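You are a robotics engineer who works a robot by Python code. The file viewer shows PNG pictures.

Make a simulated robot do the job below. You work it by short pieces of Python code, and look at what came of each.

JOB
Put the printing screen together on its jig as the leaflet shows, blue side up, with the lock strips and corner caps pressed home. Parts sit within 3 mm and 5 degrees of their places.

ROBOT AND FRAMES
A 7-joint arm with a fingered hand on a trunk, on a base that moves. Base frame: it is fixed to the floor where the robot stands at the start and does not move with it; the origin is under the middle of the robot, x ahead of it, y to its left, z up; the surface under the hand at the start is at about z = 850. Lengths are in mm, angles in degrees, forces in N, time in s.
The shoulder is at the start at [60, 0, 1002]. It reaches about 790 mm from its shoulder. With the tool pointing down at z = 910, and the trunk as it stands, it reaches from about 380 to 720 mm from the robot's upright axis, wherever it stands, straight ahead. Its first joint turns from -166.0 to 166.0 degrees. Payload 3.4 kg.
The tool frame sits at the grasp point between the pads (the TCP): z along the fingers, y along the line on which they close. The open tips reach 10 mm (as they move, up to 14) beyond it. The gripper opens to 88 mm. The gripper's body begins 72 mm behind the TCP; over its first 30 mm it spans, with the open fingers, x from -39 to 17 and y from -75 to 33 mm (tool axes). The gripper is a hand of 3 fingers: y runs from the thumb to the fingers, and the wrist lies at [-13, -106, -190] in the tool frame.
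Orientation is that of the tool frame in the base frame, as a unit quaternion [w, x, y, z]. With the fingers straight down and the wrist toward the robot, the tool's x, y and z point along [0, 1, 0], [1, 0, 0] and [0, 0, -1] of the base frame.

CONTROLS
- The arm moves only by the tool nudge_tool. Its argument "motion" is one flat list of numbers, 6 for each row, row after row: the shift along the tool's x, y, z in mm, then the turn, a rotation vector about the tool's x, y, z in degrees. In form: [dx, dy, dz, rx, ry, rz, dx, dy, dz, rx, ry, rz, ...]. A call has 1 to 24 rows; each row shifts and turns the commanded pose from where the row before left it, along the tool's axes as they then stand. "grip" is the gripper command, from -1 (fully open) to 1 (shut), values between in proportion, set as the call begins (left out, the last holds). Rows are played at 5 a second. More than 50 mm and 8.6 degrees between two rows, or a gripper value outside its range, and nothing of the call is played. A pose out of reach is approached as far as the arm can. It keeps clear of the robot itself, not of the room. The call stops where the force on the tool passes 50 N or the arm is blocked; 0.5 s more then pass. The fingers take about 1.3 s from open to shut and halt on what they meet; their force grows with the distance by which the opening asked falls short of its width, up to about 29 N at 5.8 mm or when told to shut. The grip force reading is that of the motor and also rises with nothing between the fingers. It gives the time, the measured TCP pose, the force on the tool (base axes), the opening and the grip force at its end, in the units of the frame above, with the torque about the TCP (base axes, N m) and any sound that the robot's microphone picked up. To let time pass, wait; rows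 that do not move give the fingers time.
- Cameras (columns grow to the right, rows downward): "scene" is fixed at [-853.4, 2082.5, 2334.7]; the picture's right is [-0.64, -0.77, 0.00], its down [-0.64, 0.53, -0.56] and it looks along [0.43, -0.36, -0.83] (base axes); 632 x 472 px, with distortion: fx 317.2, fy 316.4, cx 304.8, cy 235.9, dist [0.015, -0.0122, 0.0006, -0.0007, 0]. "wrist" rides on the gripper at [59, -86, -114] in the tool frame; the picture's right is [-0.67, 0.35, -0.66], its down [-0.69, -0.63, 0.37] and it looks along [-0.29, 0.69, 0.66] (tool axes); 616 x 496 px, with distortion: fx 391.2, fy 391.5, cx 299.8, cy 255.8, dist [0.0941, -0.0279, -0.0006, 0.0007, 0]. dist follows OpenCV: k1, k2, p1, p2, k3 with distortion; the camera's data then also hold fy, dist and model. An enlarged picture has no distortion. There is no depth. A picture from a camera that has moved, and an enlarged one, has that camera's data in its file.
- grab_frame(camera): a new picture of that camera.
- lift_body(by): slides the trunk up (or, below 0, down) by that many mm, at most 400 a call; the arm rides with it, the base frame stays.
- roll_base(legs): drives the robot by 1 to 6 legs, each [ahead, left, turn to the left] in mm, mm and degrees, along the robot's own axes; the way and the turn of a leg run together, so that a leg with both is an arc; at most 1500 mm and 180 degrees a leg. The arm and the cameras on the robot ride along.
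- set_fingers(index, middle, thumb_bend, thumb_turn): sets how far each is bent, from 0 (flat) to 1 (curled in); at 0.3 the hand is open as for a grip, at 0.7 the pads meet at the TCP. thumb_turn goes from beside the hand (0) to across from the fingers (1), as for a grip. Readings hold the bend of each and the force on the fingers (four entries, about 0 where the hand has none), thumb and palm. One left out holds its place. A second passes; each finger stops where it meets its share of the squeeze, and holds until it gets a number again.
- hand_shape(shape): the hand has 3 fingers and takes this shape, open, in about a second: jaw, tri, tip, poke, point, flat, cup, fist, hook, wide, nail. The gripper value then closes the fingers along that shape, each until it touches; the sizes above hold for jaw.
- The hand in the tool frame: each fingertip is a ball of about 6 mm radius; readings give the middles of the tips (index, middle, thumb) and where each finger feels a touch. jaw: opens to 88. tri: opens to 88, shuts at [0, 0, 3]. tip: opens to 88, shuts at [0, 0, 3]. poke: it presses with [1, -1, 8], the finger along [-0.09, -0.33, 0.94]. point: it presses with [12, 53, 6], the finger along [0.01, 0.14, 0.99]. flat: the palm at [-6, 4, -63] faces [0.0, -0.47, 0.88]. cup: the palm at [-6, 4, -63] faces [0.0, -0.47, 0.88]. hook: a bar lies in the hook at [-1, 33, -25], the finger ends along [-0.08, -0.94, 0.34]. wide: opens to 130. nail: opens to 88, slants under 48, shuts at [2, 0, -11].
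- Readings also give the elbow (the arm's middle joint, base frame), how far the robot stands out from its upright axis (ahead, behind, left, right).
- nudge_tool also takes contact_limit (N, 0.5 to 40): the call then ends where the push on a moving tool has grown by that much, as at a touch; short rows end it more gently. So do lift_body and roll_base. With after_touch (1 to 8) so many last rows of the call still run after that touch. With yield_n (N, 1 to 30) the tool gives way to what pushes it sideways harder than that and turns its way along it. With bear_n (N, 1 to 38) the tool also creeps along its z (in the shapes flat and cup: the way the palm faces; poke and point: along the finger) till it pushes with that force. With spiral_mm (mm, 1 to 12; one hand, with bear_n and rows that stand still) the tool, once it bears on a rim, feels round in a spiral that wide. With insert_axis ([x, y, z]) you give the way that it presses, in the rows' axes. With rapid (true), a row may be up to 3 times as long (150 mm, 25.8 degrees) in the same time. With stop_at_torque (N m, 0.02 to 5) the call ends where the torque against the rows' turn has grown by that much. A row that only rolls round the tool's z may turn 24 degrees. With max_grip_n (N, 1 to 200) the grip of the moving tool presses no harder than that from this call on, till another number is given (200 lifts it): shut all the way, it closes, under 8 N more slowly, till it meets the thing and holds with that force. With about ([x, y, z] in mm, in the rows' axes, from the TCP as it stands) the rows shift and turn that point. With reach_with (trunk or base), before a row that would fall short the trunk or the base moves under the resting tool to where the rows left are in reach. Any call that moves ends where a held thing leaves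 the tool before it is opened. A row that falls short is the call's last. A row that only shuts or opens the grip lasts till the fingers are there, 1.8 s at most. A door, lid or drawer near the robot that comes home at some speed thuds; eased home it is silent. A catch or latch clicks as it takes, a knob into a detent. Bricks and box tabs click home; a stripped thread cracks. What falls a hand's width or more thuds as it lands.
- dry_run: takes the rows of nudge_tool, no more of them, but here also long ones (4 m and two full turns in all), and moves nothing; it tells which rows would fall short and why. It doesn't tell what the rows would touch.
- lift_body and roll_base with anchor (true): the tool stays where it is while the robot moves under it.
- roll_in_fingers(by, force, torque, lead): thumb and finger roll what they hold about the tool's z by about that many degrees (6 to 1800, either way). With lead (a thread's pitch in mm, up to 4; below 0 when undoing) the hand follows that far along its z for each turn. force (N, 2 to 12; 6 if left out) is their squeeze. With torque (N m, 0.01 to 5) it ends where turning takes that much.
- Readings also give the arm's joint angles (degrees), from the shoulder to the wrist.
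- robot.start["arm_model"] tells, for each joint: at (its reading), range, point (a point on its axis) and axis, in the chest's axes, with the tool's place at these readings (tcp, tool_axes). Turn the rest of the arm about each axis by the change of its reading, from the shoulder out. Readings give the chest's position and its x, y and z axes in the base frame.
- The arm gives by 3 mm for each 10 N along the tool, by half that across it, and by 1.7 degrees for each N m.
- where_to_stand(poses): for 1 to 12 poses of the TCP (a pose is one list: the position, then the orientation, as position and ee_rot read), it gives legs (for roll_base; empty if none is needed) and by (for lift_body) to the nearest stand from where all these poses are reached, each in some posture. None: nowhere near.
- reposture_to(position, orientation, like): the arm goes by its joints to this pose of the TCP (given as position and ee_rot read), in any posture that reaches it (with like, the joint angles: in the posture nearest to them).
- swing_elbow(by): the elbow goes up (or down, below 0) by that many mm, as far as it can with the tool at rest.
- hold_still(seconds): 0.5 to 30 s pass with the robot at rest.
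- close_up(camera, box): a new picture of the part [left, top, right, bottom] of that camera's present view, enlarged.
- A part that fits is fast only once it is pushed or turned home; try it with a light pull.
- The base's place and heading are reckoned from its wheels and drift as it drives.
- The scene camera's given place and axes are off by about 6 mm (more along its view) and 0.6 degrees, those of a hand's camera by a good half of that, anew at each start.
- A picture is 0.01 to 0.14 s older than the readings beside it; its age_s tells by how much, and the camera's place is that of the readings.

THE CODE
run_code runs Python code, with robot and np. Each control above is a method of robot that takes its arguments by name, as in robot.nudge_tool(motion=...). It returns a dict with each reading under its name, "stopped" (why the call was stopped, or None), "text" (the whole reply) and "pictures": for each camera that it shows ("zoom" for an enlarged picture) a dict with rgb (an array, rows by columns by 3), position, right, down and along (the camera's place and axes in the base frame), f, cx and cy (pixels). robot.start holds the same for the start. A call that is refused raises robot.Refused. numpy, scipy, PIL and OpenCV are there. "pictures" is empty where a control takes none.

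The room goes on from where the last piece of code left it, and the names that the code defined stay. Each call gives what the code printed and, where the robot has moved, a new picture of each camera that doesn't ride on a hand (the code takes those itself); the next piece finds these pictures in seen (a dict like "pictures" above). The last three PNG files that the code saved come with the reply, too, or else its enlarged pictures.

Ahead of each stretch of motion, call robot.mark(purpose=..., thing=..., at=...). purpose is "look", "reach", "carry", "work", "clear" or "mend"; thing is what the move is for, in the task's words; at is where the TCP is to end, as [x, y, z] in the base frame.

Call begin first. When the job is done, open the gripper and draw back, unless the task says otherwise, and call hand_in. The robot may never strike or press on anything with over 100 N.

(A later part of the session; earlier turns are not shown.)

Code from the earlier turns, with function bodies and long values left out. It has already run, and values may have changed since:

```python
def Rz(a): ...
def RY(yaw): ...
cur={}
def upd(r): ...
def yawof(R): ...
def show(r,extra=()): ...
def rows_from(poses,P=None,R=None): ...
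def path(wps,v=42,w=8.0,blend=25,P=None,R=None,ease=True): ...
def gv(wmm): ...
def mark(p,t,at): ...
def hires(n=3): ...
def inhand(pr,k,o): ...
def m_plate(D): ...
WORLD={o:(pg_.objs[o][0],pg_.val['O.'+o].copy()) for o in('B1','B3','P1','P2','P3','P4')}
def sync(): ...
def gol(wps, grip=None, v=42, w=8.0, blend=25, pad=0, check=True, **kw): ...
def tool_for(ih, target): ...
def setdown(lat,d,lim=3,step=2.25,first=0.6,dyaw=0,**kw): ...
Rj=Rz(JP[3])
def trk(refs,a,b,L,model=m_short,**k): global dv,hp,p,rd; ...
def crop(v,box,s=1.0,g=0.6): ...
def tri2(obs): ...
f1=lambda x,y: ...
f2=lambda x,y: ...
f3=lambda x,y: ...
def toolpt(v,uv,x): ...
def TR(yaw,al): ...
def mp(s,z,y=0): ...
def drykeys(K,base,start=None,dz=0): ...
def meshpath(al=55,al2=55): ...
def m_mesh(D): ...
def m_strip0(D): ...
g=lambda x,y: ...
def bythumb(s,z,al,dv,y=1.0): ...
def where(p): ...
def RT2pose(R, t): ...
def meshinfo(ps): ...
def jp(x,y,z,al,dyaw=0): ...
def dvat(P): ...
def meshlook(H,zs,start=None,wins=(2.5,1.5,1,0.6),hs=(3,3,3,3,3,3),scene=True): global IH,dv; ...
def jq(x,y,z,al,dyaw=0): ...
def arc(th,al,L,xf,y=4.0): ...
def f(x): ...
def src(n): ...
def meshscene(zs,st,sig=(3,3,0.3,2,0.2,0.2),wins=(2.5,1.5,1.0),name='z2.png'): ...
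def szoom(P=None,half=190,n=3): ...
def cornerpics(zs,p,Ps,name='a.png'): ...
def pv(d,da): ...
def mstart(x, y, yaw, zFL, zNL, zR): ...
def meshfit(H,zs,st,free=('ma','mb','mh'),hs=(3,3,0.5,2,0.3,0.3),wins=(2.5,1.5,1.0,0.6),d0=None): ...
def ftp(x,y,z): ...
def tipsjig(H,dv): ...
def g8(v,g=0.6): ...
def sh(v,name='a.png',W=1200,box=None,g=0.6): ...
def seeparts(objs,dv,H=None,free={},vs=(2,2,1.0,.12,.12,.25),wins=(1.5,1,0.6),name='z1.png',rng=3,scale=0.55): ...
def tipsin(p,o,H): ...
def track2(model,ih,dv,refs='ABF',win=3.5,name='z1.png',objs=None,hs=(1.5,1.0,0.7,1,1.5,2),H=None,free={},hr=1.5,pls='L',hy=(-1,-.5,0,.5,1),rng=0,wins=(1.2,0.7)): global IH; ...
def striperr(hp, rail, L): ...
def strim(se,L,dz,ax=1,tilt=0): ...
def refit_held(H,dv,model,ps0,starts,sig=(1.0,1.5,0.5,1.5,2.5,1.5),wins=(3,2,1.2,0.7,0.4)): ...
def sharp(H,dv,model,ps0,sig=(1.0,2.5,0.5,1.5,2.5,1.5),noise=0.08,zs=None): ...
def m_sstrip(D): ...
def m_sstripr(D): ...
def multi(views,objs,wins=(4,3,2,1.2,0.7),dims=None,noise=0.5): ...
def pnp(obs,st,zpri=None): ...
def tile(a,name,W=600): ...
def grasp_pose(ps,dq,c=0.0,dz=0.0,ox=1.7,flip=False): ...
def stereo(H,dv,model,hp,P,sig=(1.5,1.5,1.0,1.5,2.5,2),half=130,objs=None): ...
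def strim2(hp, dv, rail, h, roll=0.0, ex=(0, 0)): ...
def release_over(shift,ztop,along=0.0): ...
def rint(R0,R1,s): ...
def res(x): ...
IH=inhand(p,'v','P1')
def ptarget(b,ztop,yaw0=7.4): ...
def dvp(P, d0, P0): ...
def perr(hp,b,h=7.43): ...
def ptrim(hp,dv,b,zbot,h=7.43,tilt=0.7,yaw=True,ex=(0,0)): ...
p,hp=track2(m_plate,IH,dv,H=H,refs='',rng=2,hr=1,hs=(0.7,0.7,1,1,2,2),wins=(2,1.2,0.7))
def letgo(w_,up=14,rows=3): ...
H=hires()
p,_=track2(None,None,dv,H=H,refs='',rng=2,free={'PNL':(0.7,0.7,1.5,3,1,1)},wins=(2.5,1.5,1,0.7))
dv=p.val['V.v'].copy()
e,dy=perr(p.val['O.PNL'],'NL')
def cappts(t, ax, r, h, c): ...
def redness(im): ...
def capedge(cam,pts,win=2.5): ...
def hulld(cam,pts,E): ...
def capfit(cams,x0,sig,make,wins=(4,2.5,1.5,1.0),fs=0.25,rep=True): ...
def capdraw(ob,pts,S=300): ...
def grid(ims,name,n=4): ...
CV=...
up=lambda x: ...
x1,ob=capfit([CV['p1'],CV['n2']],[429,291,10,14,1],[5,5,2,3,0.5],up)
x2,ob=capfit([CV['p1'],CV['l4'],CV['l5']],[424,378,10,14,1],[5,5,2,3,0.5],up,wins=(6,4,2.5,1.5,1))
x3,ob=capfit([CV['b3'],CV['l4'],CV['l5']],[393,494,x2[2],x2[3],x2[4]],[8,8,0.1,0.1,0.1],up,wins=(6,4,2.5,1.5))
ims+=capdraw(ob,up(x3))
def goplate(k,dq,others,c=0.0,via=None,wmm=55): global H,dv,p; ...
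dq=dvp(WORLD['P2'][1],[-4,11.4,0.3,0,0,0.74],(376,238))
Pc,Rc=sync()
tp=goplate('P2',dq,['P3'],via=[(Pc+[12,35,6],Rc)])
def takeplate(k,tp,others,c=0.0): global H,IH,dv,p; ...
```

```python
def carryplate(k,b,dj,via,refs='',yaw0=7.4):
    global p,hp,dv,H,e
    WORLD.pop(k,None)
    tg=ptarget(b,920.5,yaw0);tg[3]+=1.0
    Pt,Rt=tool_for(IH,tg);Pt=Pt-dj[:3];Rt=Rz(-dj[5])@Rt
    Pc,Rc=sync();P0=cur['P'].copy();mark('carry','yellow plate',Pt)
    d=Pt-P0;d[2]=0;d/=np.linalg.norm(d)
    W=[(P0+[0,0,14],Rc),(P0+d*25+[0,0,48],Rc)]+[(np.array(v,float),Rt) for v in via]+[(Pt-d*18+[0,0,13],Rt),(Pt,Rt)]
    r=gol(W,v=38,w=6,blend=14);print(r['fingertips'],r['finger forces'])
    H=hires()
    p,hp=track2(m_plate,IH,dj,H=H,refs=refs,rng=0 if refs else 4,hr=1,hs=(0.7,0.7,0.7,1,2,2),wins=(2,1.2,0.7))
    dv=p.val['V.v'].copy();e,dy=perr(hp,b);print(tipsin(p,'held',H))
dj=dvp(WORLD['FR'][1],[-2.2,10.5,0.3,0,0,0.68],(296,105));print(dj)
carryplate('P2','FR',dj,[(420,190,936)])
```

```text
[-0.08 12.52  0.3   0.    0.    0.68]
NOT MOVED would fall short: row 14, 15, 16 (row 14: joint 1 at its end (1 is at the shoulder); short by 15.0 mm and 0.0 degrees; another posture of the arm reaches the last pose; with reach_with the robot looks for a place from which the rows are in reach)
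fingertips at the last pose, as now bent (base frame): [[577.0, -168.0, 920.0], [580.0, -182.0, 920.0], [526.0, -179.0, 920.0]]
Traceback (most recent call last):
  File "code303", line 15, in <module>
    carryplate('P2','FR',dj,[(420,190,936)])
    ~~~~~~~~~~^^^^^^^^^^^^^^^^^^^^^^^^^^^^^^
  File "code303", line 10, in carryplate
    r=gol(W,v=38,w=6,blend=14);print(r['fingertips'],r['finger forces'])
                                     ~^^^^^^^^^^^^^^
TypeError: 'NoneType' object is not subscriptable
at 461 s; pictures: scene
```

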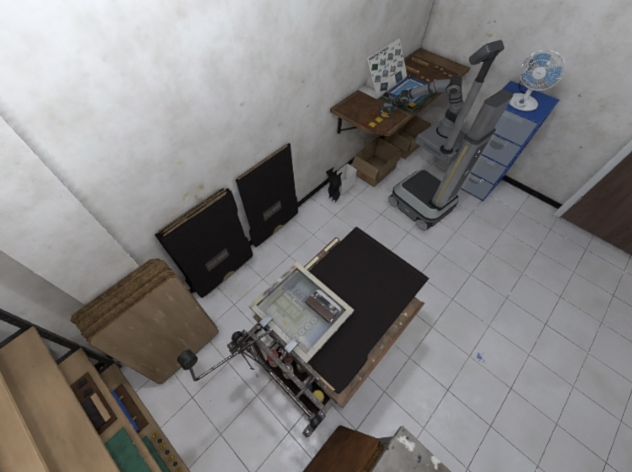

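```python
def dryp(W,v=38,w=6,blend=14):
    Pc,Rc=sync();ps=path(W,v=v,w=w,blend=blend,P=Pc,R=Rc)
    pd=ps if len(ps)<=24 else [ps[int(round(i))] for i in np.linspace(0,len(ps)-1,24)]
    d=robot.dry_run(motion=rows_from(pd,Pc,Rc));return d['text'].split('\nfingertips')[0][:150],len(ps)
Pc,Rc=sync();P0=cur['P'].copy();print(cur['r']['joint angles'],cur['r']['elbow'])
tg=ptarget('FR',920.5);Pt,Rt=tool_for(IH,tg);Pt=Pt-dj[:3];Rt=Rz(-dj[5])@Rt
for via in [[(420,190,936)],[(380,190,936),(400,0,936)],[(360,190,936),(380,50,936)],[(470,190,936)],[(400,200,960)],[(440,100,936)],[(410,100,936)],[(390,100,936)],[(370,100,936)],[(350,100,936)]]:
    d=Pt-np.array(via[-1]);d[2]=0;d/=np.linalg.norm(d)
    W=[(P0+[0,0,14],Rc),(P0+[5,-24,48],Rc)]+[(np.array(v,float),Rt) for v in via]+[(Pt-d*18+[0,0,13],Rt),(Pt,Rt)]
    print(via,dryp(W))
d=robot.dry_run(motion=[0.0]*6);print(d.keys())
```

```text
[91.3, -22.1, 125.8, 112.2, -4.7, 22.6, 38.0] [18.4, 161.8, 1205.3]
[(420, 190, 936)] ('would fall short: row 14, 15, 16 (row 14: joint 1 at its end (1 is at the shoulder); short by 12.0 mm and 0.0 degrees; another posture of the arm reac', 16)
[(380, 190, 936), (400, 0, 936)] ('every row is in reach', 17)
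[(360, 190, 936), (380, 50, 936)] ('every row is in reach', 17)
[(470, 190, 936)] ('would fall short: row 15, 16, 17 (row 15: joint 1 at its end (1 is at the shoulder); short by 17.0 mm and 0.0 degrees; another posture of the arm reac', 17)
[(400, 200, 960)] ('would fall short: row 14, 15, 16 (row 14: joint 1 at its end (1 is at the shoulder); short by 12.0 mm and 0.0 degrees; another posture of the arm reac', 16)
[(440, 100, 936)] ('would fall short: row 14, 15, 16 (row 14: joint 1 at its end (1 is at the shoulder); short by 12.0 mm and 0.0 degrees; another posture of the arm reac', 16)
[(410, 100, 936)] ('every row is in reach', 16)
[(390, 100, 936)] ('every row is in reach', 17)
[(370, 100, 936)] ('every row is in reach', 17)
[(350, 100, 936)] ('every row is in reach', 17)
dict_keys(['stopped', 'text', 'every row is in reach', 'fingertips at the last pose, as now bent (base frame)', 'pictures'])
at 461 s; pictures: scene
```

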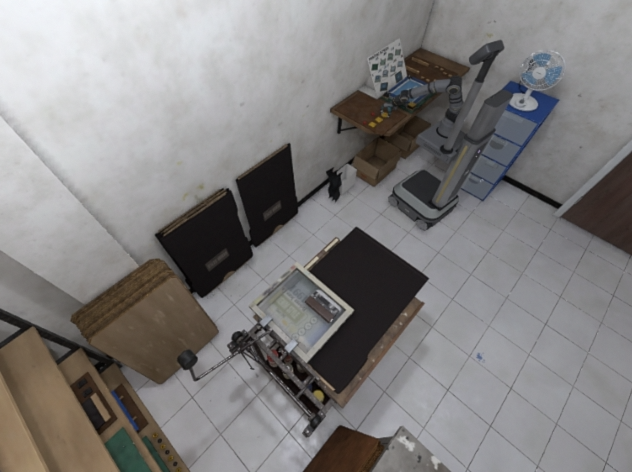

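```python
def carryplate(k,b,dj,via,refs='',yaw0=7.4):
    global p,hp,dv,H,e
    WORLD.pop(k,None)
    tg=ptarget(b,920.5,yaw0);tg[3]+=1.0
    Pt,Rt=tool_for(IH,tg);Pt=Pt-dj[:3];Rt=Rz(-dj[5])@Rt
    Pc,Rc=sync();P0=cur['P'].copy();mark('carry','yellow plate',Pt)
    d=(np.array(via[0],float) if via else Pt)-P0;d[2]=0;d/=np.linalg.norm(d)
    d2=Pt-(np.array(via[-1],float) if via else P0);d2[2]=0;d2/=np.linalg.norm(d2)
    W=[(P0+[0,0,14],Rc),(P0+d*25+[0,0,48],Rc)]+[(np.array(v,float),Rt) for v in via]+[(Pt-d2*18+[0,0,13],Rt),(Pt,Rt)]
    r=gol(W,v=38,w=6,blend=14);print(r['fingertips'],r['finger forces'])
    H=hires()
    p,hp=track2(m_plate,IH,dj,H=H,refs=refs,rng=0 if refs else 4,hr=1,hs=(0.7,0.7,0.7,1,2,2),wins=(2,1.2,0.7))
    dv=p.val['V.v'].copy();e,dy=perr(hp,b);print(tipsin(p,'held',H))
carryplate('P2','FR',dj,[(388,100,936)])
```

```text
t 465.7 P [554.7, -173.0, 921.7] yaw 6.49 tilt [ 0.25 -0.07] F [0.0, 0.2, -0.8] T [0.0, 0.01, 0.04] w 37.9 gf 10.2 stop: None
   | touch: [[4.9, 18.3, 3.3], [-8.9, 18.9, 3.3], [1.5, -24.4, 2.9]]
   | joints allow a turn about the tool's z of: [90.0, -20.0]
   aim [ 554.86 -175.46  923.31] rows 17 joints [53.1, 63.2, 70.0, 50.9, -46.6, 57.0, -17.2]
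[[5.8, 23.1, 3.6], [-8.4, 23.1, 2.7], [1.2, -28.5, 3.5]] [6.3, 3.7, 0.0, 0.0, 10.0, 0.1]
coarse [-0.25  0.    0.  ]
V.v [-0.01 12.73  0.24  0.02 -0.01  0.6 ] +- [0.22 0.13 0.33 0.1  0.12 0.09]
O.held [ 552.65 -161.43  918.91    7.28   -0.1    -0.41] +- [0.38 0.17 0.52 0.33 0.78 0.67]
v/J:7,0.05 v/FR:42,0.08 v/RF:18,0.11 v/RR:4,0.10 v/M:45,0.16 v/QF:59,0.14 v/QR:23,0.17 v/held:93,0.03
bottom centre off pin (jig) [-0.07  2.9 ] bottom z 911.5 yaw -0.38 tilt [-0.1 -0.4]
[[ 25.1   6.5  -0.6]
 [ 25.   -7.7   0.2]
 [-26.5   2.1  -0.3]]
at 466 s; pictures: scene, z1.png
```

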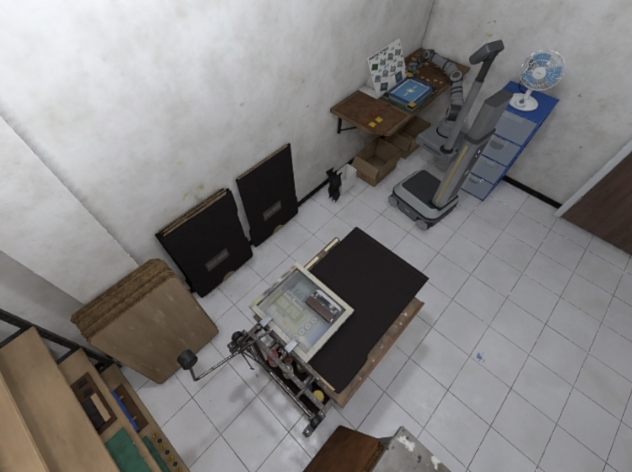

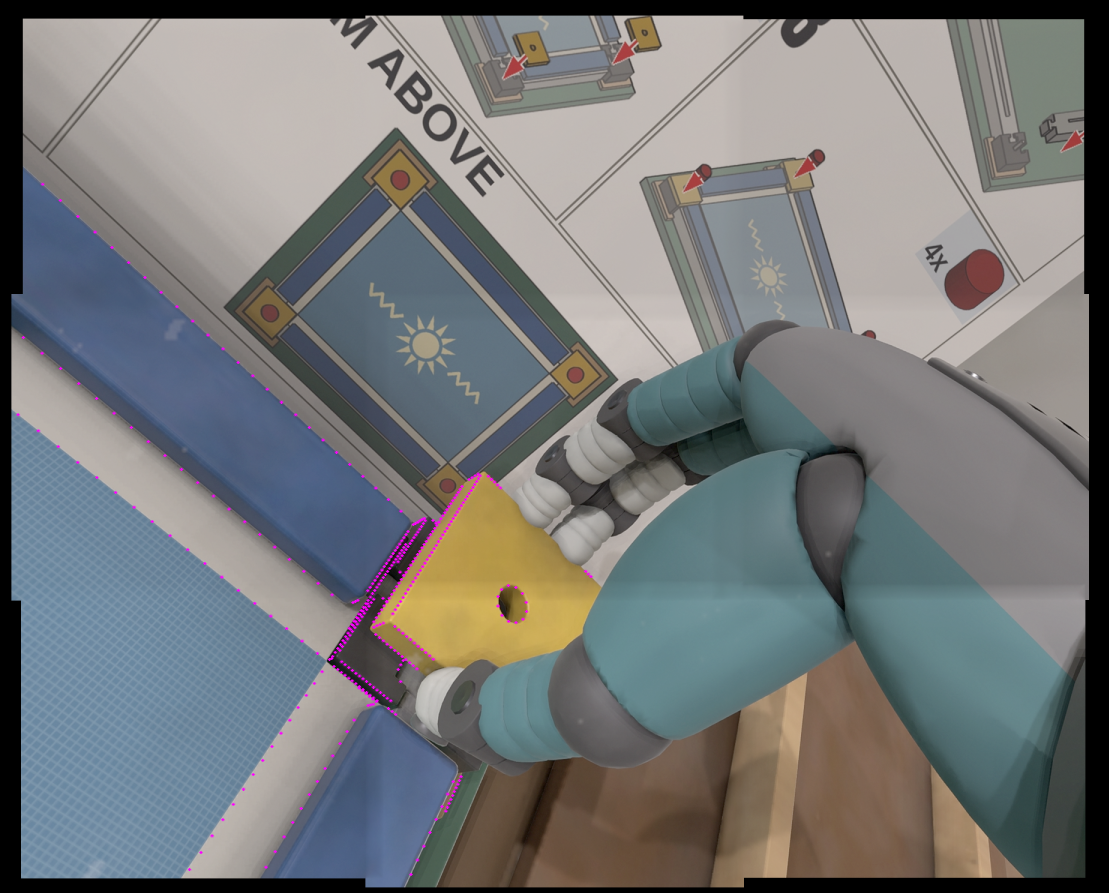

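```python
p,hp=track2(m_plate,IH,dv,H=H,refs='ABF',hr=0,hs=(0.5,0.5,0.5,1,1.5,1.5),wins=(1.2,0.7))
dv=p.val['V.v'].copy();e,dy=perr(hp,'FR')
hq=hp.copy();hq[3]-=1.0
r=ptrim(hq,dv,'FR',911.4)
H=hires()
p,hp=track2(m_plate,IH,dv,H=H,refs='ABF',hr=0,hs=(0.5,0.5,0.5,1,1.5,1.5),wins=(1.5,1.0,0.7))
dv=p.val['V.v'].copy();e,dy=perr(hp,'FR')
```

```text
A-v/L:34,0.04 B-v/L:1,0.04
V.v [ 0.14 12.64 -0.09 -0.02  0.01  0.54] +- [0.15 0.1  0.2  0.1  0.1  0.07]
O.held [ 552.72 -161.49  918.69    7.2    -0.13   -0.38] +- [0.29 0.14 0.38 0.31 0.72 0.6 ]
v/J:7,0.10 v/FR:42,0.05 v/RF:18,0.09 v/RR:4,0.09 v/M:44,0.15 v/QF:59,0.13 v/QR:23,0.13 v/held:93,0.03
bottom centre off pin (jig) [-0.03  2.82] bottom z 911.3 yaw -0.47 tilt [-0.1 -0.4]
trim [ 0.41 -2.76  0.13] [0.09 0.26 1.47]
t 466.6 P [555.9, -177.3, 922.2] yaw 8.03 tilt [ 0.25 -0.06] F [0.0, -0.1, -0.3] T [0.0, -0.02, 0.0] w 37.7 gf 10.0 stop: None
   | touch: [[5.2, 18.9, 2.0], [-9.0, 19.3, 3.4], [1.3, -25.6, 3.2]]
   | joints allow a turn about the tool's z of: [80.0, -10.0]
A-v/L:37,0.02
V.v [ 0.48 12.95  0.53 -0.03  0.    0.54] +- [0.14 0.09 0.19 0.09 0.1  0.07]
O.held [ 554.37 -165.37  920.02    9.02   -0.54   -0.5 ] +- [0.29 0.13 0.38 0.32 0.72 0.58]
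v/J:8,0.10 v/FR:56,0.06 v/RF:18,0.08 v/RR:3,0.07 v/M:31,0.09 v/QF:58,0.12 v/QR:30,0.09 v/held:92,0.03
bottom centre off pin (jig) [ 1.13 -1.29] bottom z 912.6 yaw 1.35 tilt [-0.5 -0.5]
at 467 s; pictures: scene, z1.png
```

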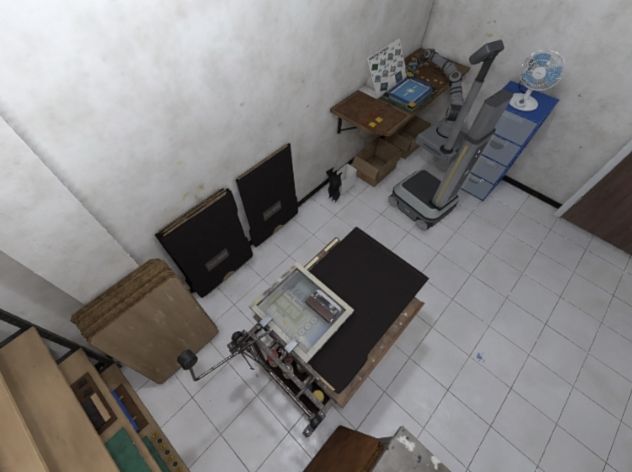

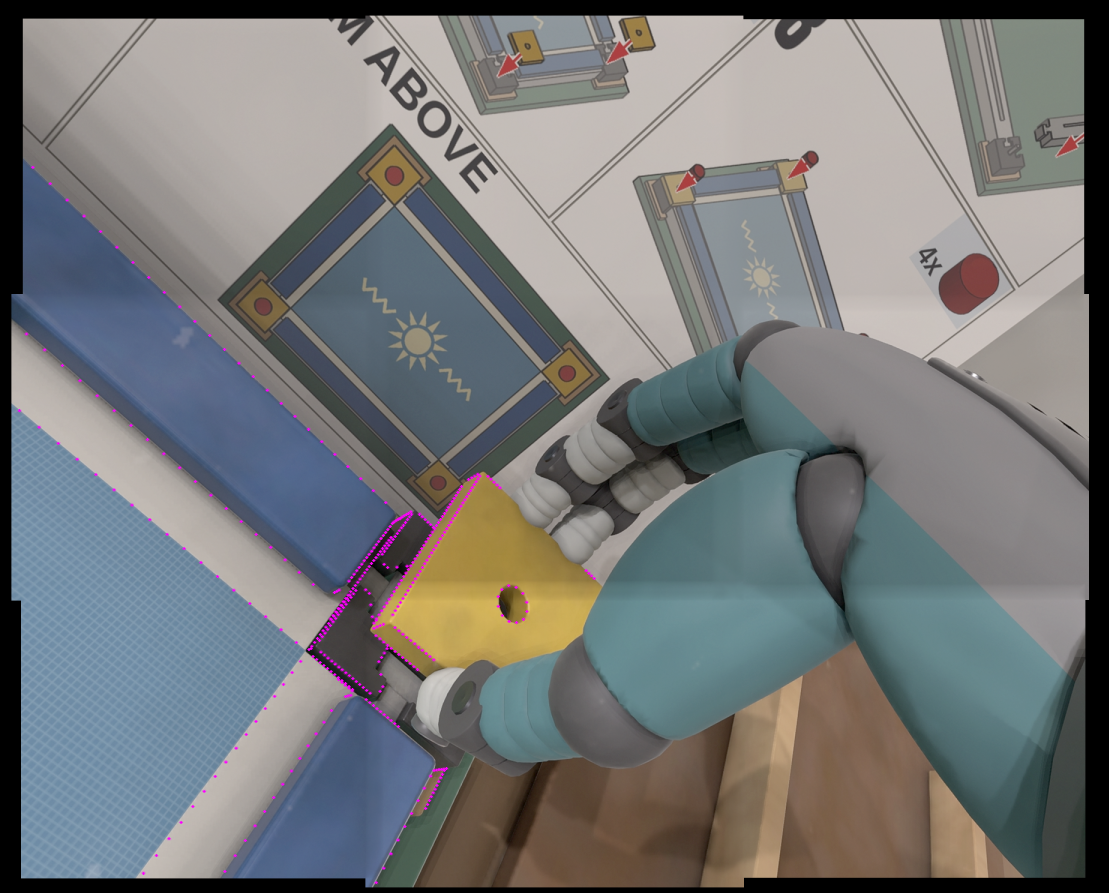

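```python
def lowerplate(b,lat,d,refs=''):
    global p,hp,dv,H,e
    r=setdown(tuple((Rj@[lat[0],lat[1],0])[:2]),d,lim=2.5,step=2.0,first=0.6);print(r['finger forces'])
    H=hires()
    p,hp=track2(m_plate,IH,dv,H=H,refs=refs,rng=0 if refs else 2,hr=1,hs=(0.7,0.7,1,1,2,2),wins=(2,1.2,0.7))
    dv=p.val['V.v'].copy();e,dy=perr(hp,b)
lowerplate('FR',(-1.0,1.1),10.6,refs='ABF')
```

```text
t 468.2 P [554.0, -176.8, 913.4] yaw 8.03 tilt [ 0.25 -0.06] F [-0.1, 0.7, 0.4] T [0.0, 0.01, -0.02] w 38.1 gf 10.7 stop: None
   | touch: [[4.7, 19.2, 2.6], [-9.4, 19.0, 3.5], [1.3, -24.2, 3.1]]
   | joints allow a turn about the tool's z of: [90.0, -10.0]
[6.5, 3.6, 0.1, 0.0, 10.1, 0.1]
A-v/L:35,0.03
V.v [ 1.55 13.01  0.32 -0.03  0.02  0.44] +- [0.16 0.09 0.2  0.09 0.1  0.07]
O.held [ 553.67 -164.89  910.9     8.95   -0.34   -0.16] +- [0.42 0.17 0.58 0.33 0.77 0.65]
v/J:6,0.02 v/FR:42,0.06 v/RF:18,0.08 v/RR:3,0.10 v/M:35,0.14 v/QF:59,0.14 v/QR:23,0.08 v/held:93,0.02
bottom centre off pin (jig) [ 0.45 -0.69] bottom z 903.5 yaw 1.29 tilt [-0.3 -0.2]
at 468 s; pictures: scene, z1.png
```

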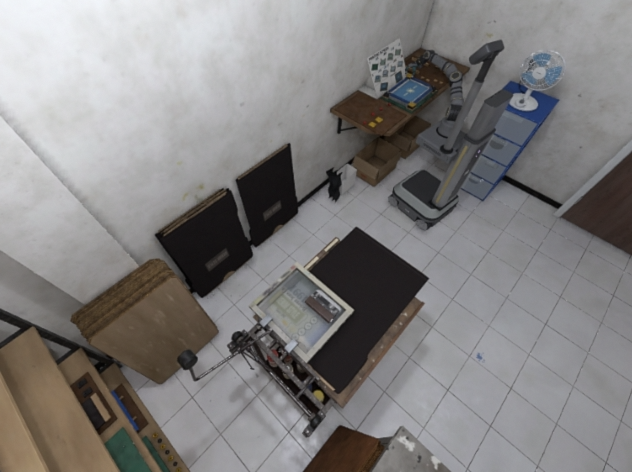

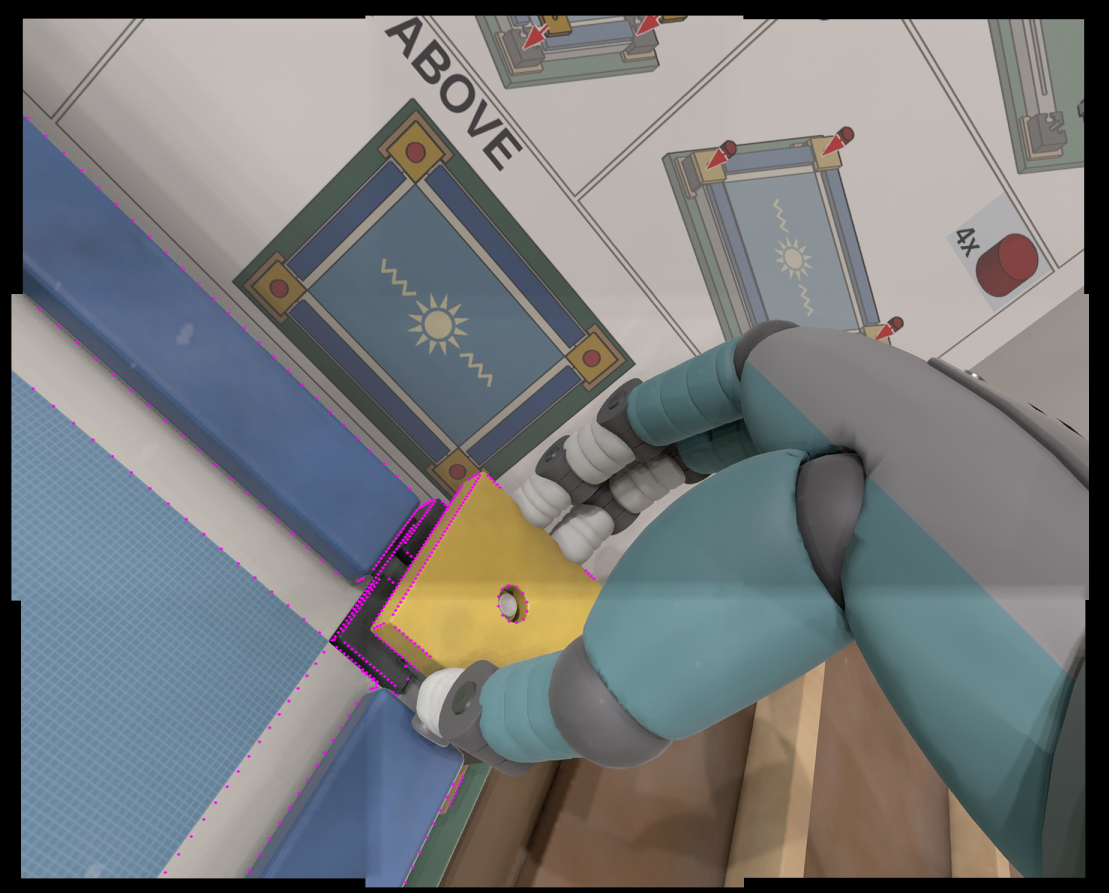

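```python
def dropplate(b,refs=''):
    global p,dv,H,e
    mark('clear','yellow plate',cur['P']+[0,0,14])
    r=letgo(55)
    H=hires();k='P'+b
    WORLD[k]=(m_plate,np.r_[ptarget(b,899.85),0,0])
    p,_=track2(None,None,dv,H=H,refs=refs,rng=0 if refs else 2,free={k:(0.7,0.7,1.5,3,1,1)},wins=(2.5,1.5,1,0.7))
    dv=p.val['V.v'].copy();e,dy=perr(p.val['O.'+k],b)
    WORLD[k]=(m_plate,np.r_[p.val['O.'+k][:2],899.85,p.val['O.'+k][3],0,0])
dropplate('FR',refs='ABF')
```

```text
t 470.6 P [554.4, -177.5, 926.7] yaw 8.03 tilt [ 0.25 -0.06] F [0.3, -0.3, 0.6] T [0.02, 0.01, 0.01] w 54.9 gf 0.0 stop: None
   | joints allow a turn about the tool's z of: [80.0, -10.0]
A-v/L:36,0.03 B-v/L:1,0.28
V.v [ 0.85 12.39 -0.42 -0.1   0.01  0.48] +- [0.15 0.1  0.21 0.1  0.1  0.07]
O.PFR [ 553.37 -163.96  900.14   10.56   -0.47   -0.2 ] +- [0.35 0.17 0.57 0.35 0.57 0.53]
v/J:3,0.02 v/FR:22,0.12 v/RF:18,0.12 v/RR:3,0.01 v/M:34,0.14 v/QF:58,0.21 v/QR:27,0.07 v/PFR:128,0.07
bottom centre off pin (jig) [0.27 0.25] bottom z 892.7 yaw 2.90 tilt [-0.5 -0.2]
at 471 s; pictures: scene, z1.png
```

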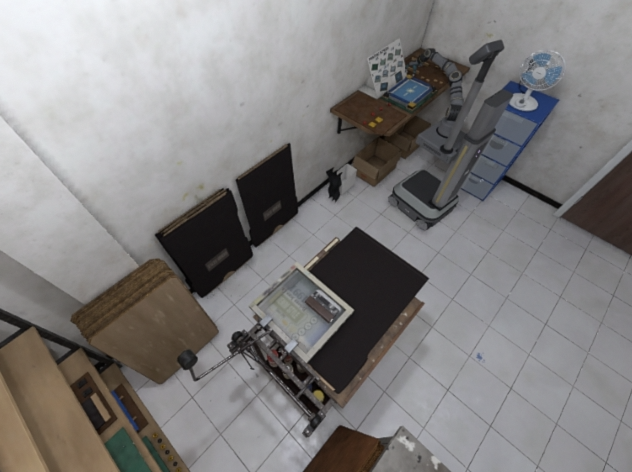

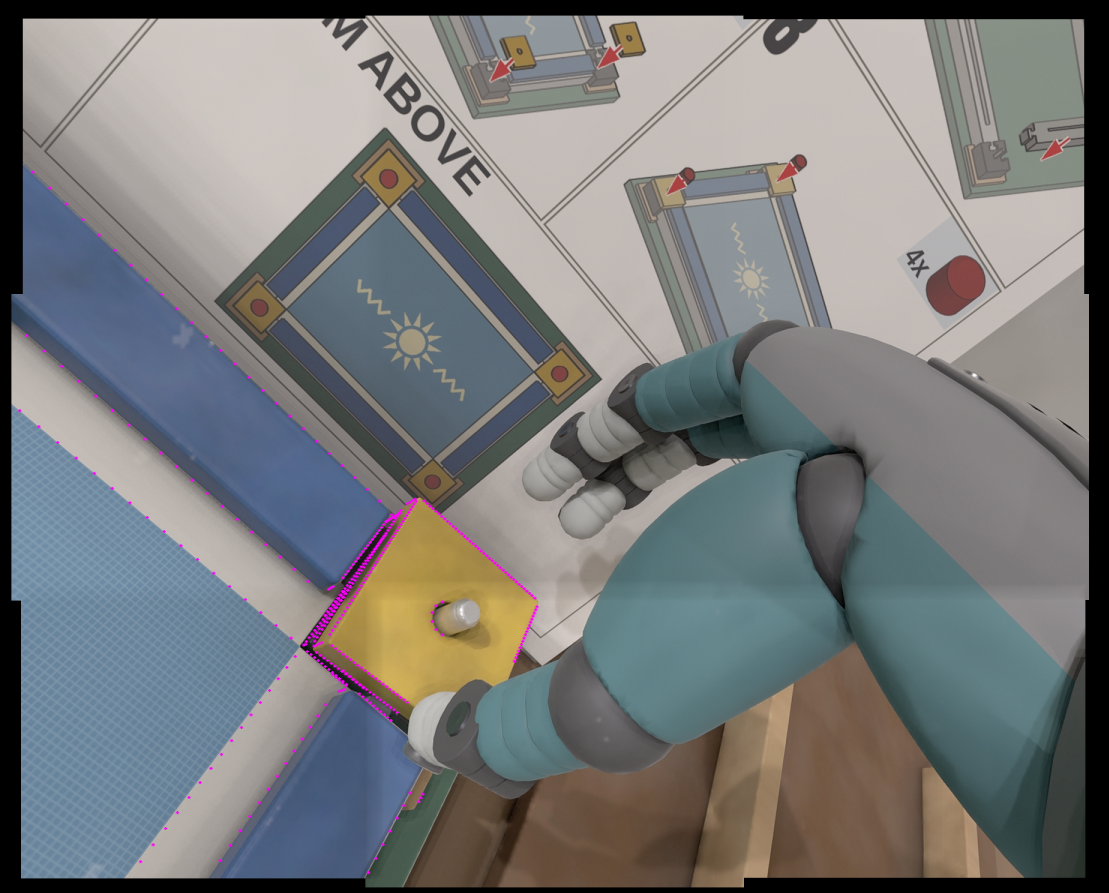

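```python
dq=dvp(WORLD['P3'][1],[-4.3,11.2,0.3,0,0,0.84],(366,316))
Pc,Rc=sync()
Pq,Rq=grasp_pose(WORLD['P3'][1],dq,dz=6.0,ox=1.5);Rq=RY(yawof(Rq))
via=[(Pc+[-12,35,7],Rc),(np.array([440,150,930.]),Rq)]
print(dryp(via+[(Pq+[0,-6,30],Rq),(Pq+[0,0,10],Rq),(Pq,Rq)],v=40))
tp=goplate('P3',dq,['P4'],via=via)
HP3=H;dvP3=dv.copy()
```

```text
('every row is in reach', 17)
t 475.2 P [362.8, 382.1, 870.7] yaw 6.32 tilt [-0.14 -0.33] F [-0.3, -0.8, 0.8] T [-0.01, -0.05, 0.02] w 54.9 gf 0.1 stop: None
   | joints allow a turn about the tool's z of: [90.0, -150.0]
   aim [361.7  383.7  871.39] rows 17 joints [-7.2, 33.6, 54.1, 99.5, -73.1, 52.8, 87.0]
V.v [-5.37 10.21 -0.05 -0.    0.03  0.76] +- [0.13 0.05 0.16 0.1  0.11 0.09]
v/P3:132,0.02 v/P4:152,0.03
[[ 33.5   3.7   2.1]
 [ 33.1 -10.6   1.3]
 [-33.6  -1.8   1.4]]
at 475 s; pictures: scene, z1.png
```

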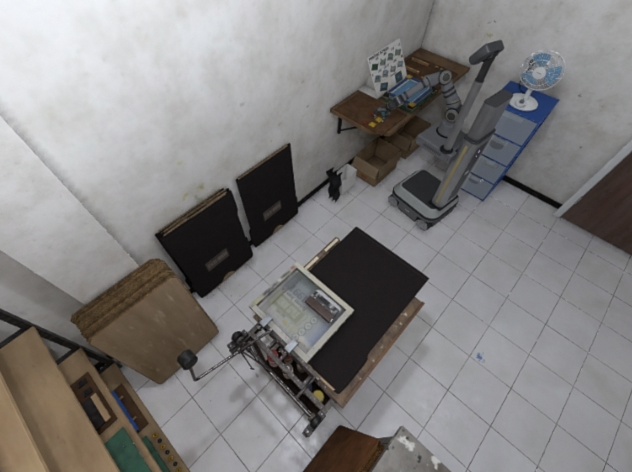

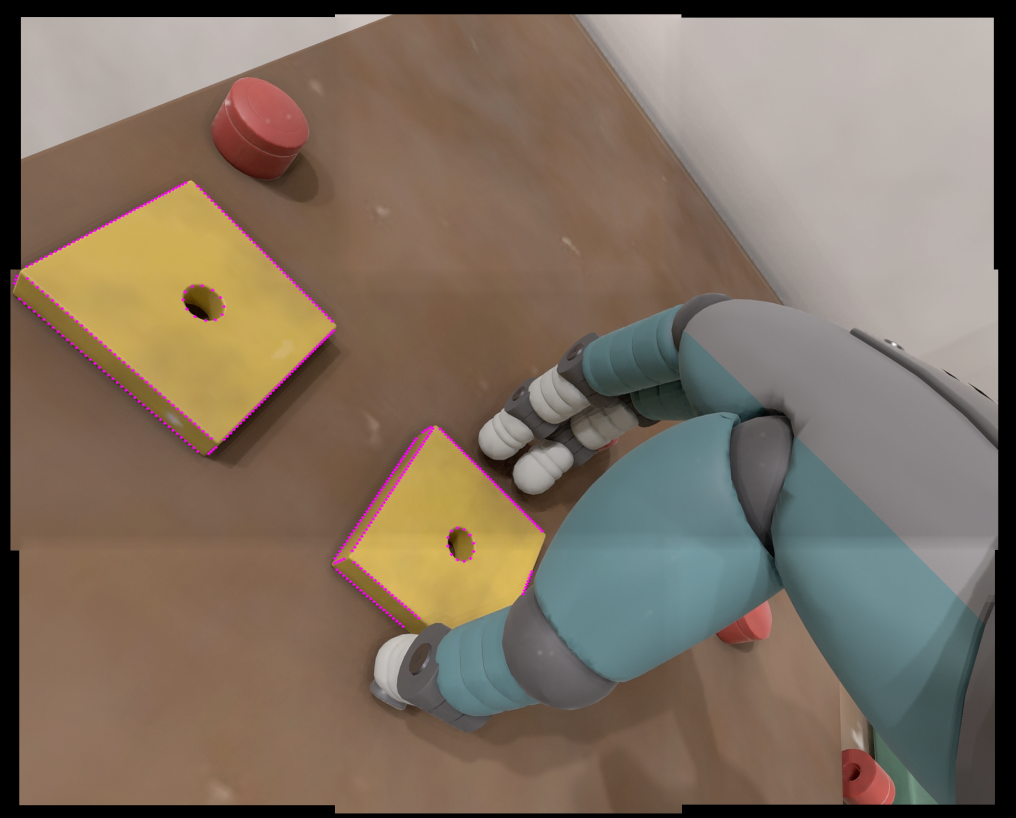

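```python
takeplate('P3',tp,['P4'],c=-1.5)
def plateroute(b,dj,via,yaw0=7.4):
    tg=ptarget(b,920.5,yaw0)
    Pt,Rt=tool_for(IH,tg);Pt=Pt-dj[:3];Rt=Rz(-dj[5])@Rt
    Pc,Rc=sync();P0=cur['P'].copy()
    d=(np.array(via[0],float) if via else Pt)-P0;d[2]=0;d/=np.linalg.norm(d)
    d2=Pt-(np.array(via[-1],float) if via else P0);d2[2]=0;d2/=np.linalg.norm(d2)
    return [(P0+[0,0,14],Rc),(P0+d*25+[0,0,48],Rc)]+[(np.array(v,float),Rt) for v in via]+[(Pt-d2*18+[0,0,13],Rt),(Pt,Rt)]
def carryplate(k,b,dj,via,refs='',yaw0=7.4):
    global p,hp,dv,H,e
    WORLD.pop(k,None);W=plateroute(b,dj,via,yaw0);mark('carry','yellow plate',W[-1][0])
    r=gol(W,v=38,w=6,blend=14);print(r['fingertips'],r['finger forces'])
    H=hires()
    p,hp=track2(m_plate,IH,dj,H=H,refs=refs,rng=0 if refs else 4,hr=1,hs=(0.7,0.7,0.7,1,2,2),wins=(2,1.2,0.7))
    dv=p.val['V.v'].copy();e,dy=perr(hp,b);print(tipsin(p,'held',H))
dj=dvp(WORLD['NR'][1],[-1.9,10.5,0.3,0,0,0.62],(296,105));print(dj)
for via in [[(352,170,936)],[(380,150,936)]]:print(dryp(plateroute('NR',dj,via)))
```

```text
t 476.1 P [362.0, 382.9, 869.3] yaw 6.32 tilt [ 0.02 -0.32] F [0.4, -0.1, 3.6] T [0.0, 0.12, 0.0] w 54.9 gf 0.1 stop: None
   | mean force: [0.58, 0.25, 1.57]
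   | touch: [[9.3, 36.6, 10.3], -, [3.8, -38.0, 8.6]]
   | joints allow a turn about the tool's z of: [90.0, -150.0]
t 477.6 P [361.7, 383.2, 869.6] yaw 6.32 tilt [-0.14 -0.33] F [-0.5, -0.1, 1.7] T [-0.01, 0.01, 0.02] w 38.9 gf 9.7 stop: None
   | mean force: [0.28, 0.09, 3.68]
   | finger forces: [7.1, 2.6, 0.1, 0.0, 8.7, 0.0]
   | fingertips: [[4.8, 23.5, 3.4], [-9.5, 24.7, 2.3], [-0.6, -27.8, 2.2]]
   | touch: [[5.0, 21.8, 5.3], [-11.0, 19.9, 3.2], [0.1, -23.8, 2.8]]
   | joints allow a turn about the tool's z of: [90.0, -150.0]
V.v [-5.53 11.17 -0.74 -0.02  0.06  0.74] +- [0.22 0.08 0.27 0.11 0.11 0.12]
O.P3 [355.56 393.4  865.68   7.24  -0.29  -0.13] +- [0.26 0.15 0.19 0.34 0.51 0.44]
v/P3:97,0.03 v/P4:153,0.03
[[ 24.4   5.6  -0.1]
 [ 25.6  -8.7   1. ]
 [-26.9   0.4   1. ]]
[ 0.44 10.81  0.3   0.    0.    0.62]
('every row is in reach', 18)
('every row is in reach', 18)
at 478 s; pictures: scene, z1.png
```

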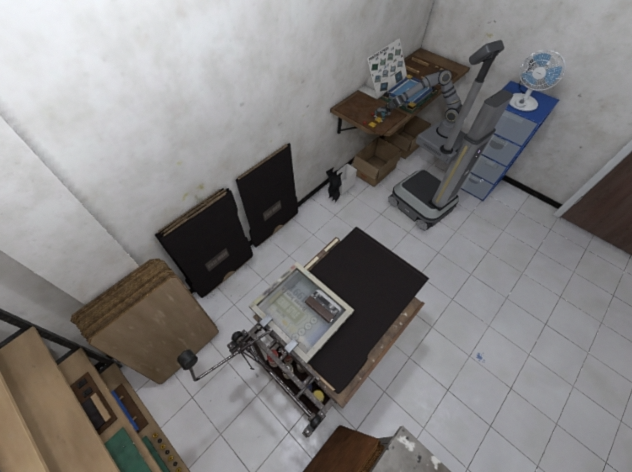

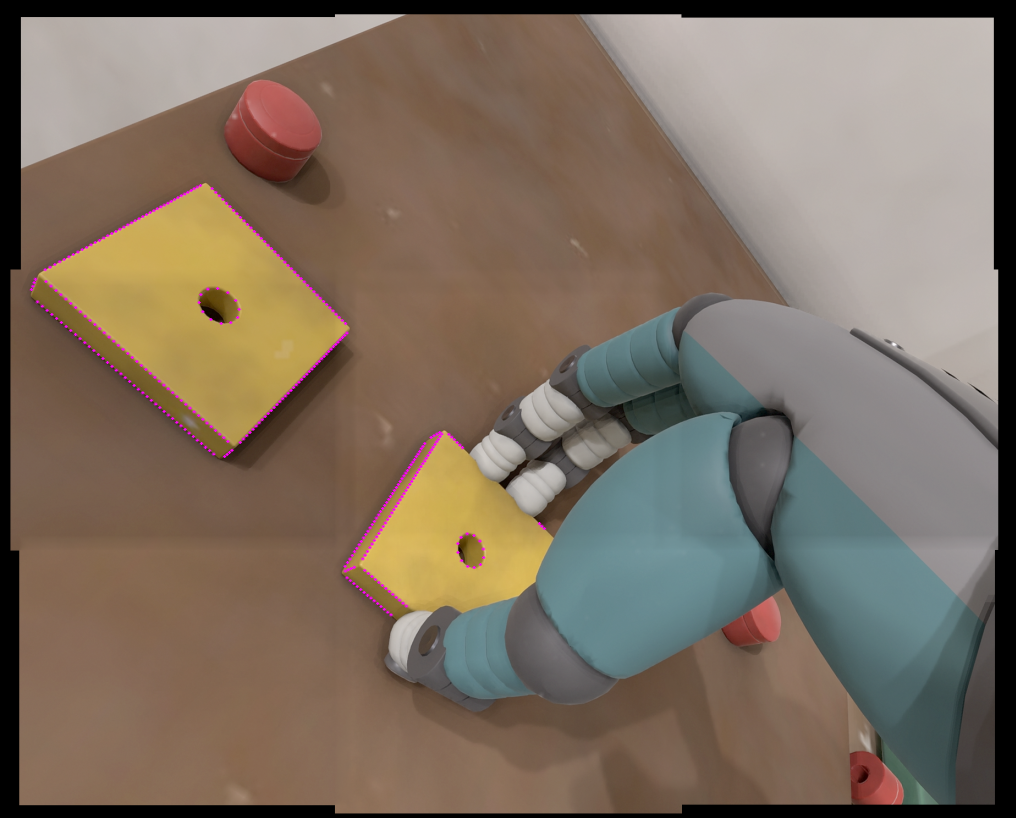

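```python
carryplate('P3','NR',dj,[(358,170,936)],refs='ABN')
```

```text
t 482.4 P [337.0, -202.3, 922.4] yaw 6.65 tilt [ 0.02 -0.32] F [-0.2, 0.0, -0.4] T [-0.03, -0.04, -0.01] w 38.1 gf 10.6 stop: None
   | touch: [[5.7, 19.7, 3.2], [-10.5, 21.1, 3.1], [0.5, -23.8, 1.7]]
   | joints allow a turn about the tool's z of: [30.0, -100.0]
   aim [ 335.47 -202.14  923.45] rows 18 joints [30.8, 9.9, -16.7, 107.3, 45.1, 49.2, -81.2]
[[3.9, 23.3, 3.8], [-10.2, 23.8, 2.5], [-0.6, -27.8, 2.2]] [5.8, 2.9, 0.0, 0.1, 8.8, 0.0]
A-v/L:37,0.05 B-v/L:4,0.08
V.v [ 0.5  10.99  0.17  0.15 -0.04  0.71] +- [0.11 0.09 0.22 0.06 0.04 0.02]
O.held [ 336.42 -192.14  919.38    7.7    -1.5    -0.14] +- [0.37 0.16 0.5  0.35 0.77 0.62]
v/J:98,0.10 v/NR:61,0.11 v/FR:25,0.18 v/RF:17,0.25 v/RN:23,0.20 v/M:142,0.14 v/QF:59,0.04 v/QN:54,0.30 v/QR:88,0.12 v/PFR:152,0.34 v/held:95,0.03
bottom centre off pin (jig) [ 1.31 -0.2 ] bottom z 912.0 yaw 0.38 tilt [-1.5 -0.1]
[[ 24.2   4.5  -0.2]
 [ 24.6  -9.6   0.7]
 [-26.9   0.4   0.9]]
at 482 s; pictures: scene, z1.png
```

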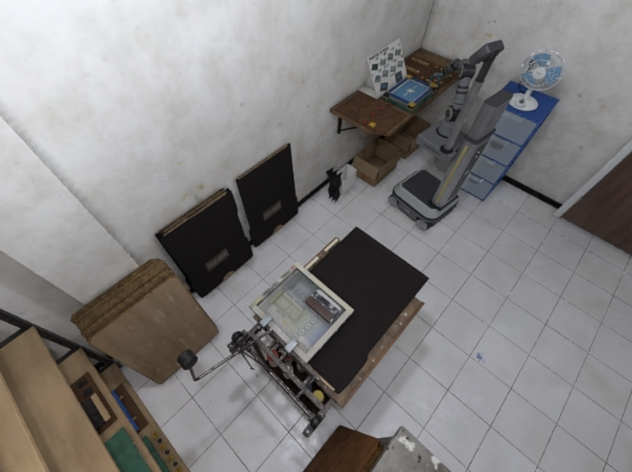

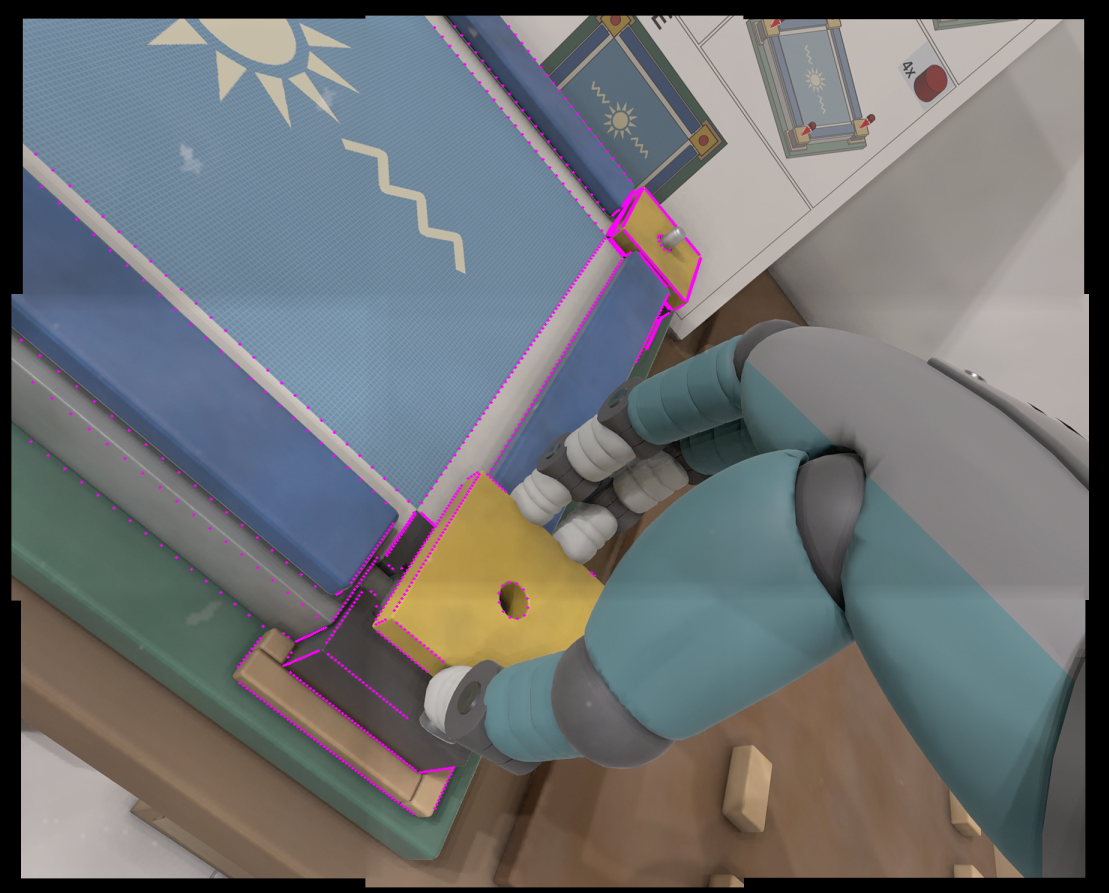

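```python
lowerplate('NR',(-1.25,0.2),10.0,refs='ABN')
```

```text
t 484.1 P [335.4, -202.1, 912.1] yaw 6.65 tilt [ 0.09 -0.24] F [0.2, 0.0, -1.1] T [-0.04, 0.0, -0.03] w 38.1 gf 10.4 stop: None
   | touch: [[4.6, 19.4, 2.8], [-9.9, 19.2, 3.2], [-0.1, -23.4, 1.3]]
   | joints allow a turn about the tool's z of: [30.0, -110.0]
[5.8, 3.0, 0.1, 0.0, 8.9, 0.0]
A-v/L:30,0.07 B-v/L:4,0.10
V.v [ 1.1  10.29  0.    0.19 -0.09  0.77] +- [0.13 0.08 0.22 0.06 0.04 0.02]
O.held [ 335.75 -192.73  909.      7.64   -1.31   -0.01] +- [0.42 0.17 0.58 0.34 0.75 0.63]
v/J:97,0.12 v/NR:48,0.05 v/FR:20,0.25 v/RF:18,0.20 v/RN:32,0.22 v/M:139,0.16 v/QF:55,0.06 v/QN:57,0.29 v/QR:94,0.10 v/PFR:150,0.26 v/held:92,0.02
bottom centre off pin (jig) [ 0.56 -0.68] bottom z 901.6 yaw 0.32 tilt [-1.3 -0. ]
at 484 s; pictures: scene, z1.png
```

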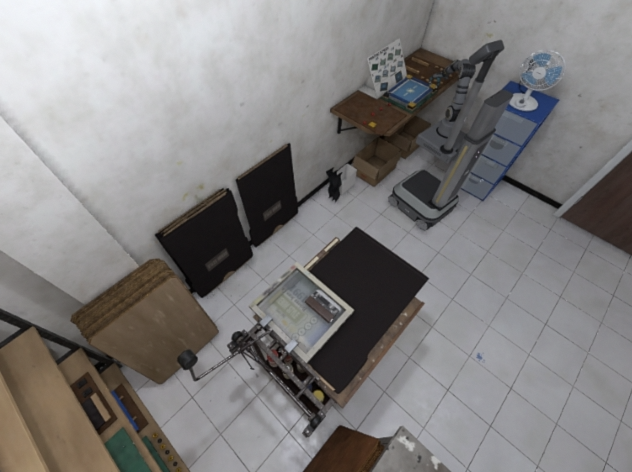

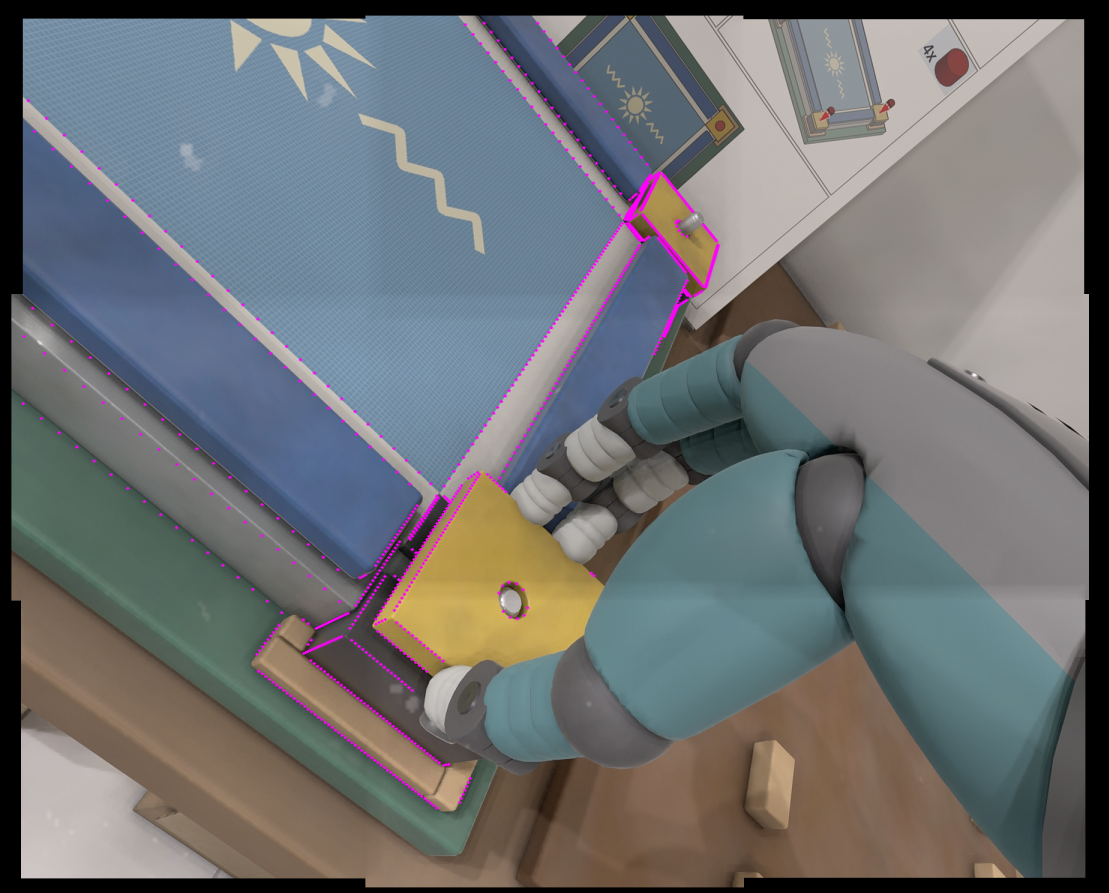

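```python
dropplate('NR',refs='ABN');HNR=H;dvNR=dv.copy()
p,_=track2(None,None,dv,H=H,refs='ABN',free={'RN':(1,0.3,0.7,0.2,0.2,1.5),'QN':(1,0.5,0.7,0.2,0.2,1.5),'PNR':(0.7,0.7,0.3,2,0.3,0.3),'PFR':(0.7,0.7,0.3,2,0.3,0.3),'M':(1,0.5,0.3,0.2,0,0)},wins=(2.5,1.5,1,0.7))
print(WORLD['RN'][1],WORLD['QN'][1])
```

```text
t 486.5 P [333.1, -203.2, 926.0] yaw 6.65 tilt [ 0.09 -0.24] F [-0.1, -1.0, 0.2] T [-0.01, 0.03, 0.01] w 55.5 gf 0.0 stop: None
   | joints allow a turn about the tool's z of: [30.0, -100.0]
A-v/L:38,0.07 B-v/L:4,0.06 N-v/L:1,0.00
V.v [ 1.17 11.04 -0.29  0.23 -0.14  0.71] +- [0.13 0.09 0.24 0.06 0.04 0.02]
O.PNR [ 334.78 -192.22  899.52    6.13    0.07   -0.34] +- [0.34 0.15 0.54 0.26 0.47 0.47]
v/J:86,0.21 v/NR:36,0.13 v/FR:28,0.29 v/RF:17,0.25 v/RN:41,0.21 v/RR:1,0.08 v/M:128,0.23 v/QF:61,0.09 v/QN:58,0.16 v/QR:98,0.11 v/PFR:153,0.24 v/PNR:136,0.02
bottom centre off pin (jig) [-0.27  0.13] bottom z 892.1 yaw -1.20 tilt [ 0.1 -0.3]
A-v/L:38,0.03 B-v/L:4,0.10 N-v/L:1,0.02
V.v [ 1.5  11.16 -0.3   0.14 -0.14  0.69] +- [0.11 0.11 0.25 0.06 0.05 0.03]
O.RN [315.99 -43.48 889.96   7.41  -0.03   0.51] +- [0.4  0.18 0.62 0.15 0.18 0.46]
O.M [423.9  -30.31 892.02   7.51   0.07  -0.1 ] +- [0.25 0.09 0.17 0.06 0.   0.  ]
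O.QN [315.66 -43.83 901.09   7.4   -0.02   0.78] +- [0.41 0.2  0.59 0.15 0.18 1.  ]
O.PFR [ 553.86 -164.2   899.95   11.35    0.13   -0.01] +- [0.45 0.09 0.21 0.32 0.21 0.18]
O.PNR [ 334.91 -192.07  899.85    6.09    0.02   -0.06] +- [0.18 0.12 0.25 0.25 0.26 0.24]
v/J:86,0.06 v/NR:37,0.07 v/FR:28,0.18 v/RF:16,0.21 v/RN:60,0.03 v/RR:1,0.08 v/M:139,0.03 v/QF:61,0.08 v/QN:58,0.05 v/QR:98,0.13 v/PFR:153,0.05 v/PNR:136,0.03
[315.02 -43.45 889.68   7.38   0.     0.  ] [315.02 -43.45 901.05   7.38   0.     0.  ]
at 486 s; pictures: scene, z1.png
```

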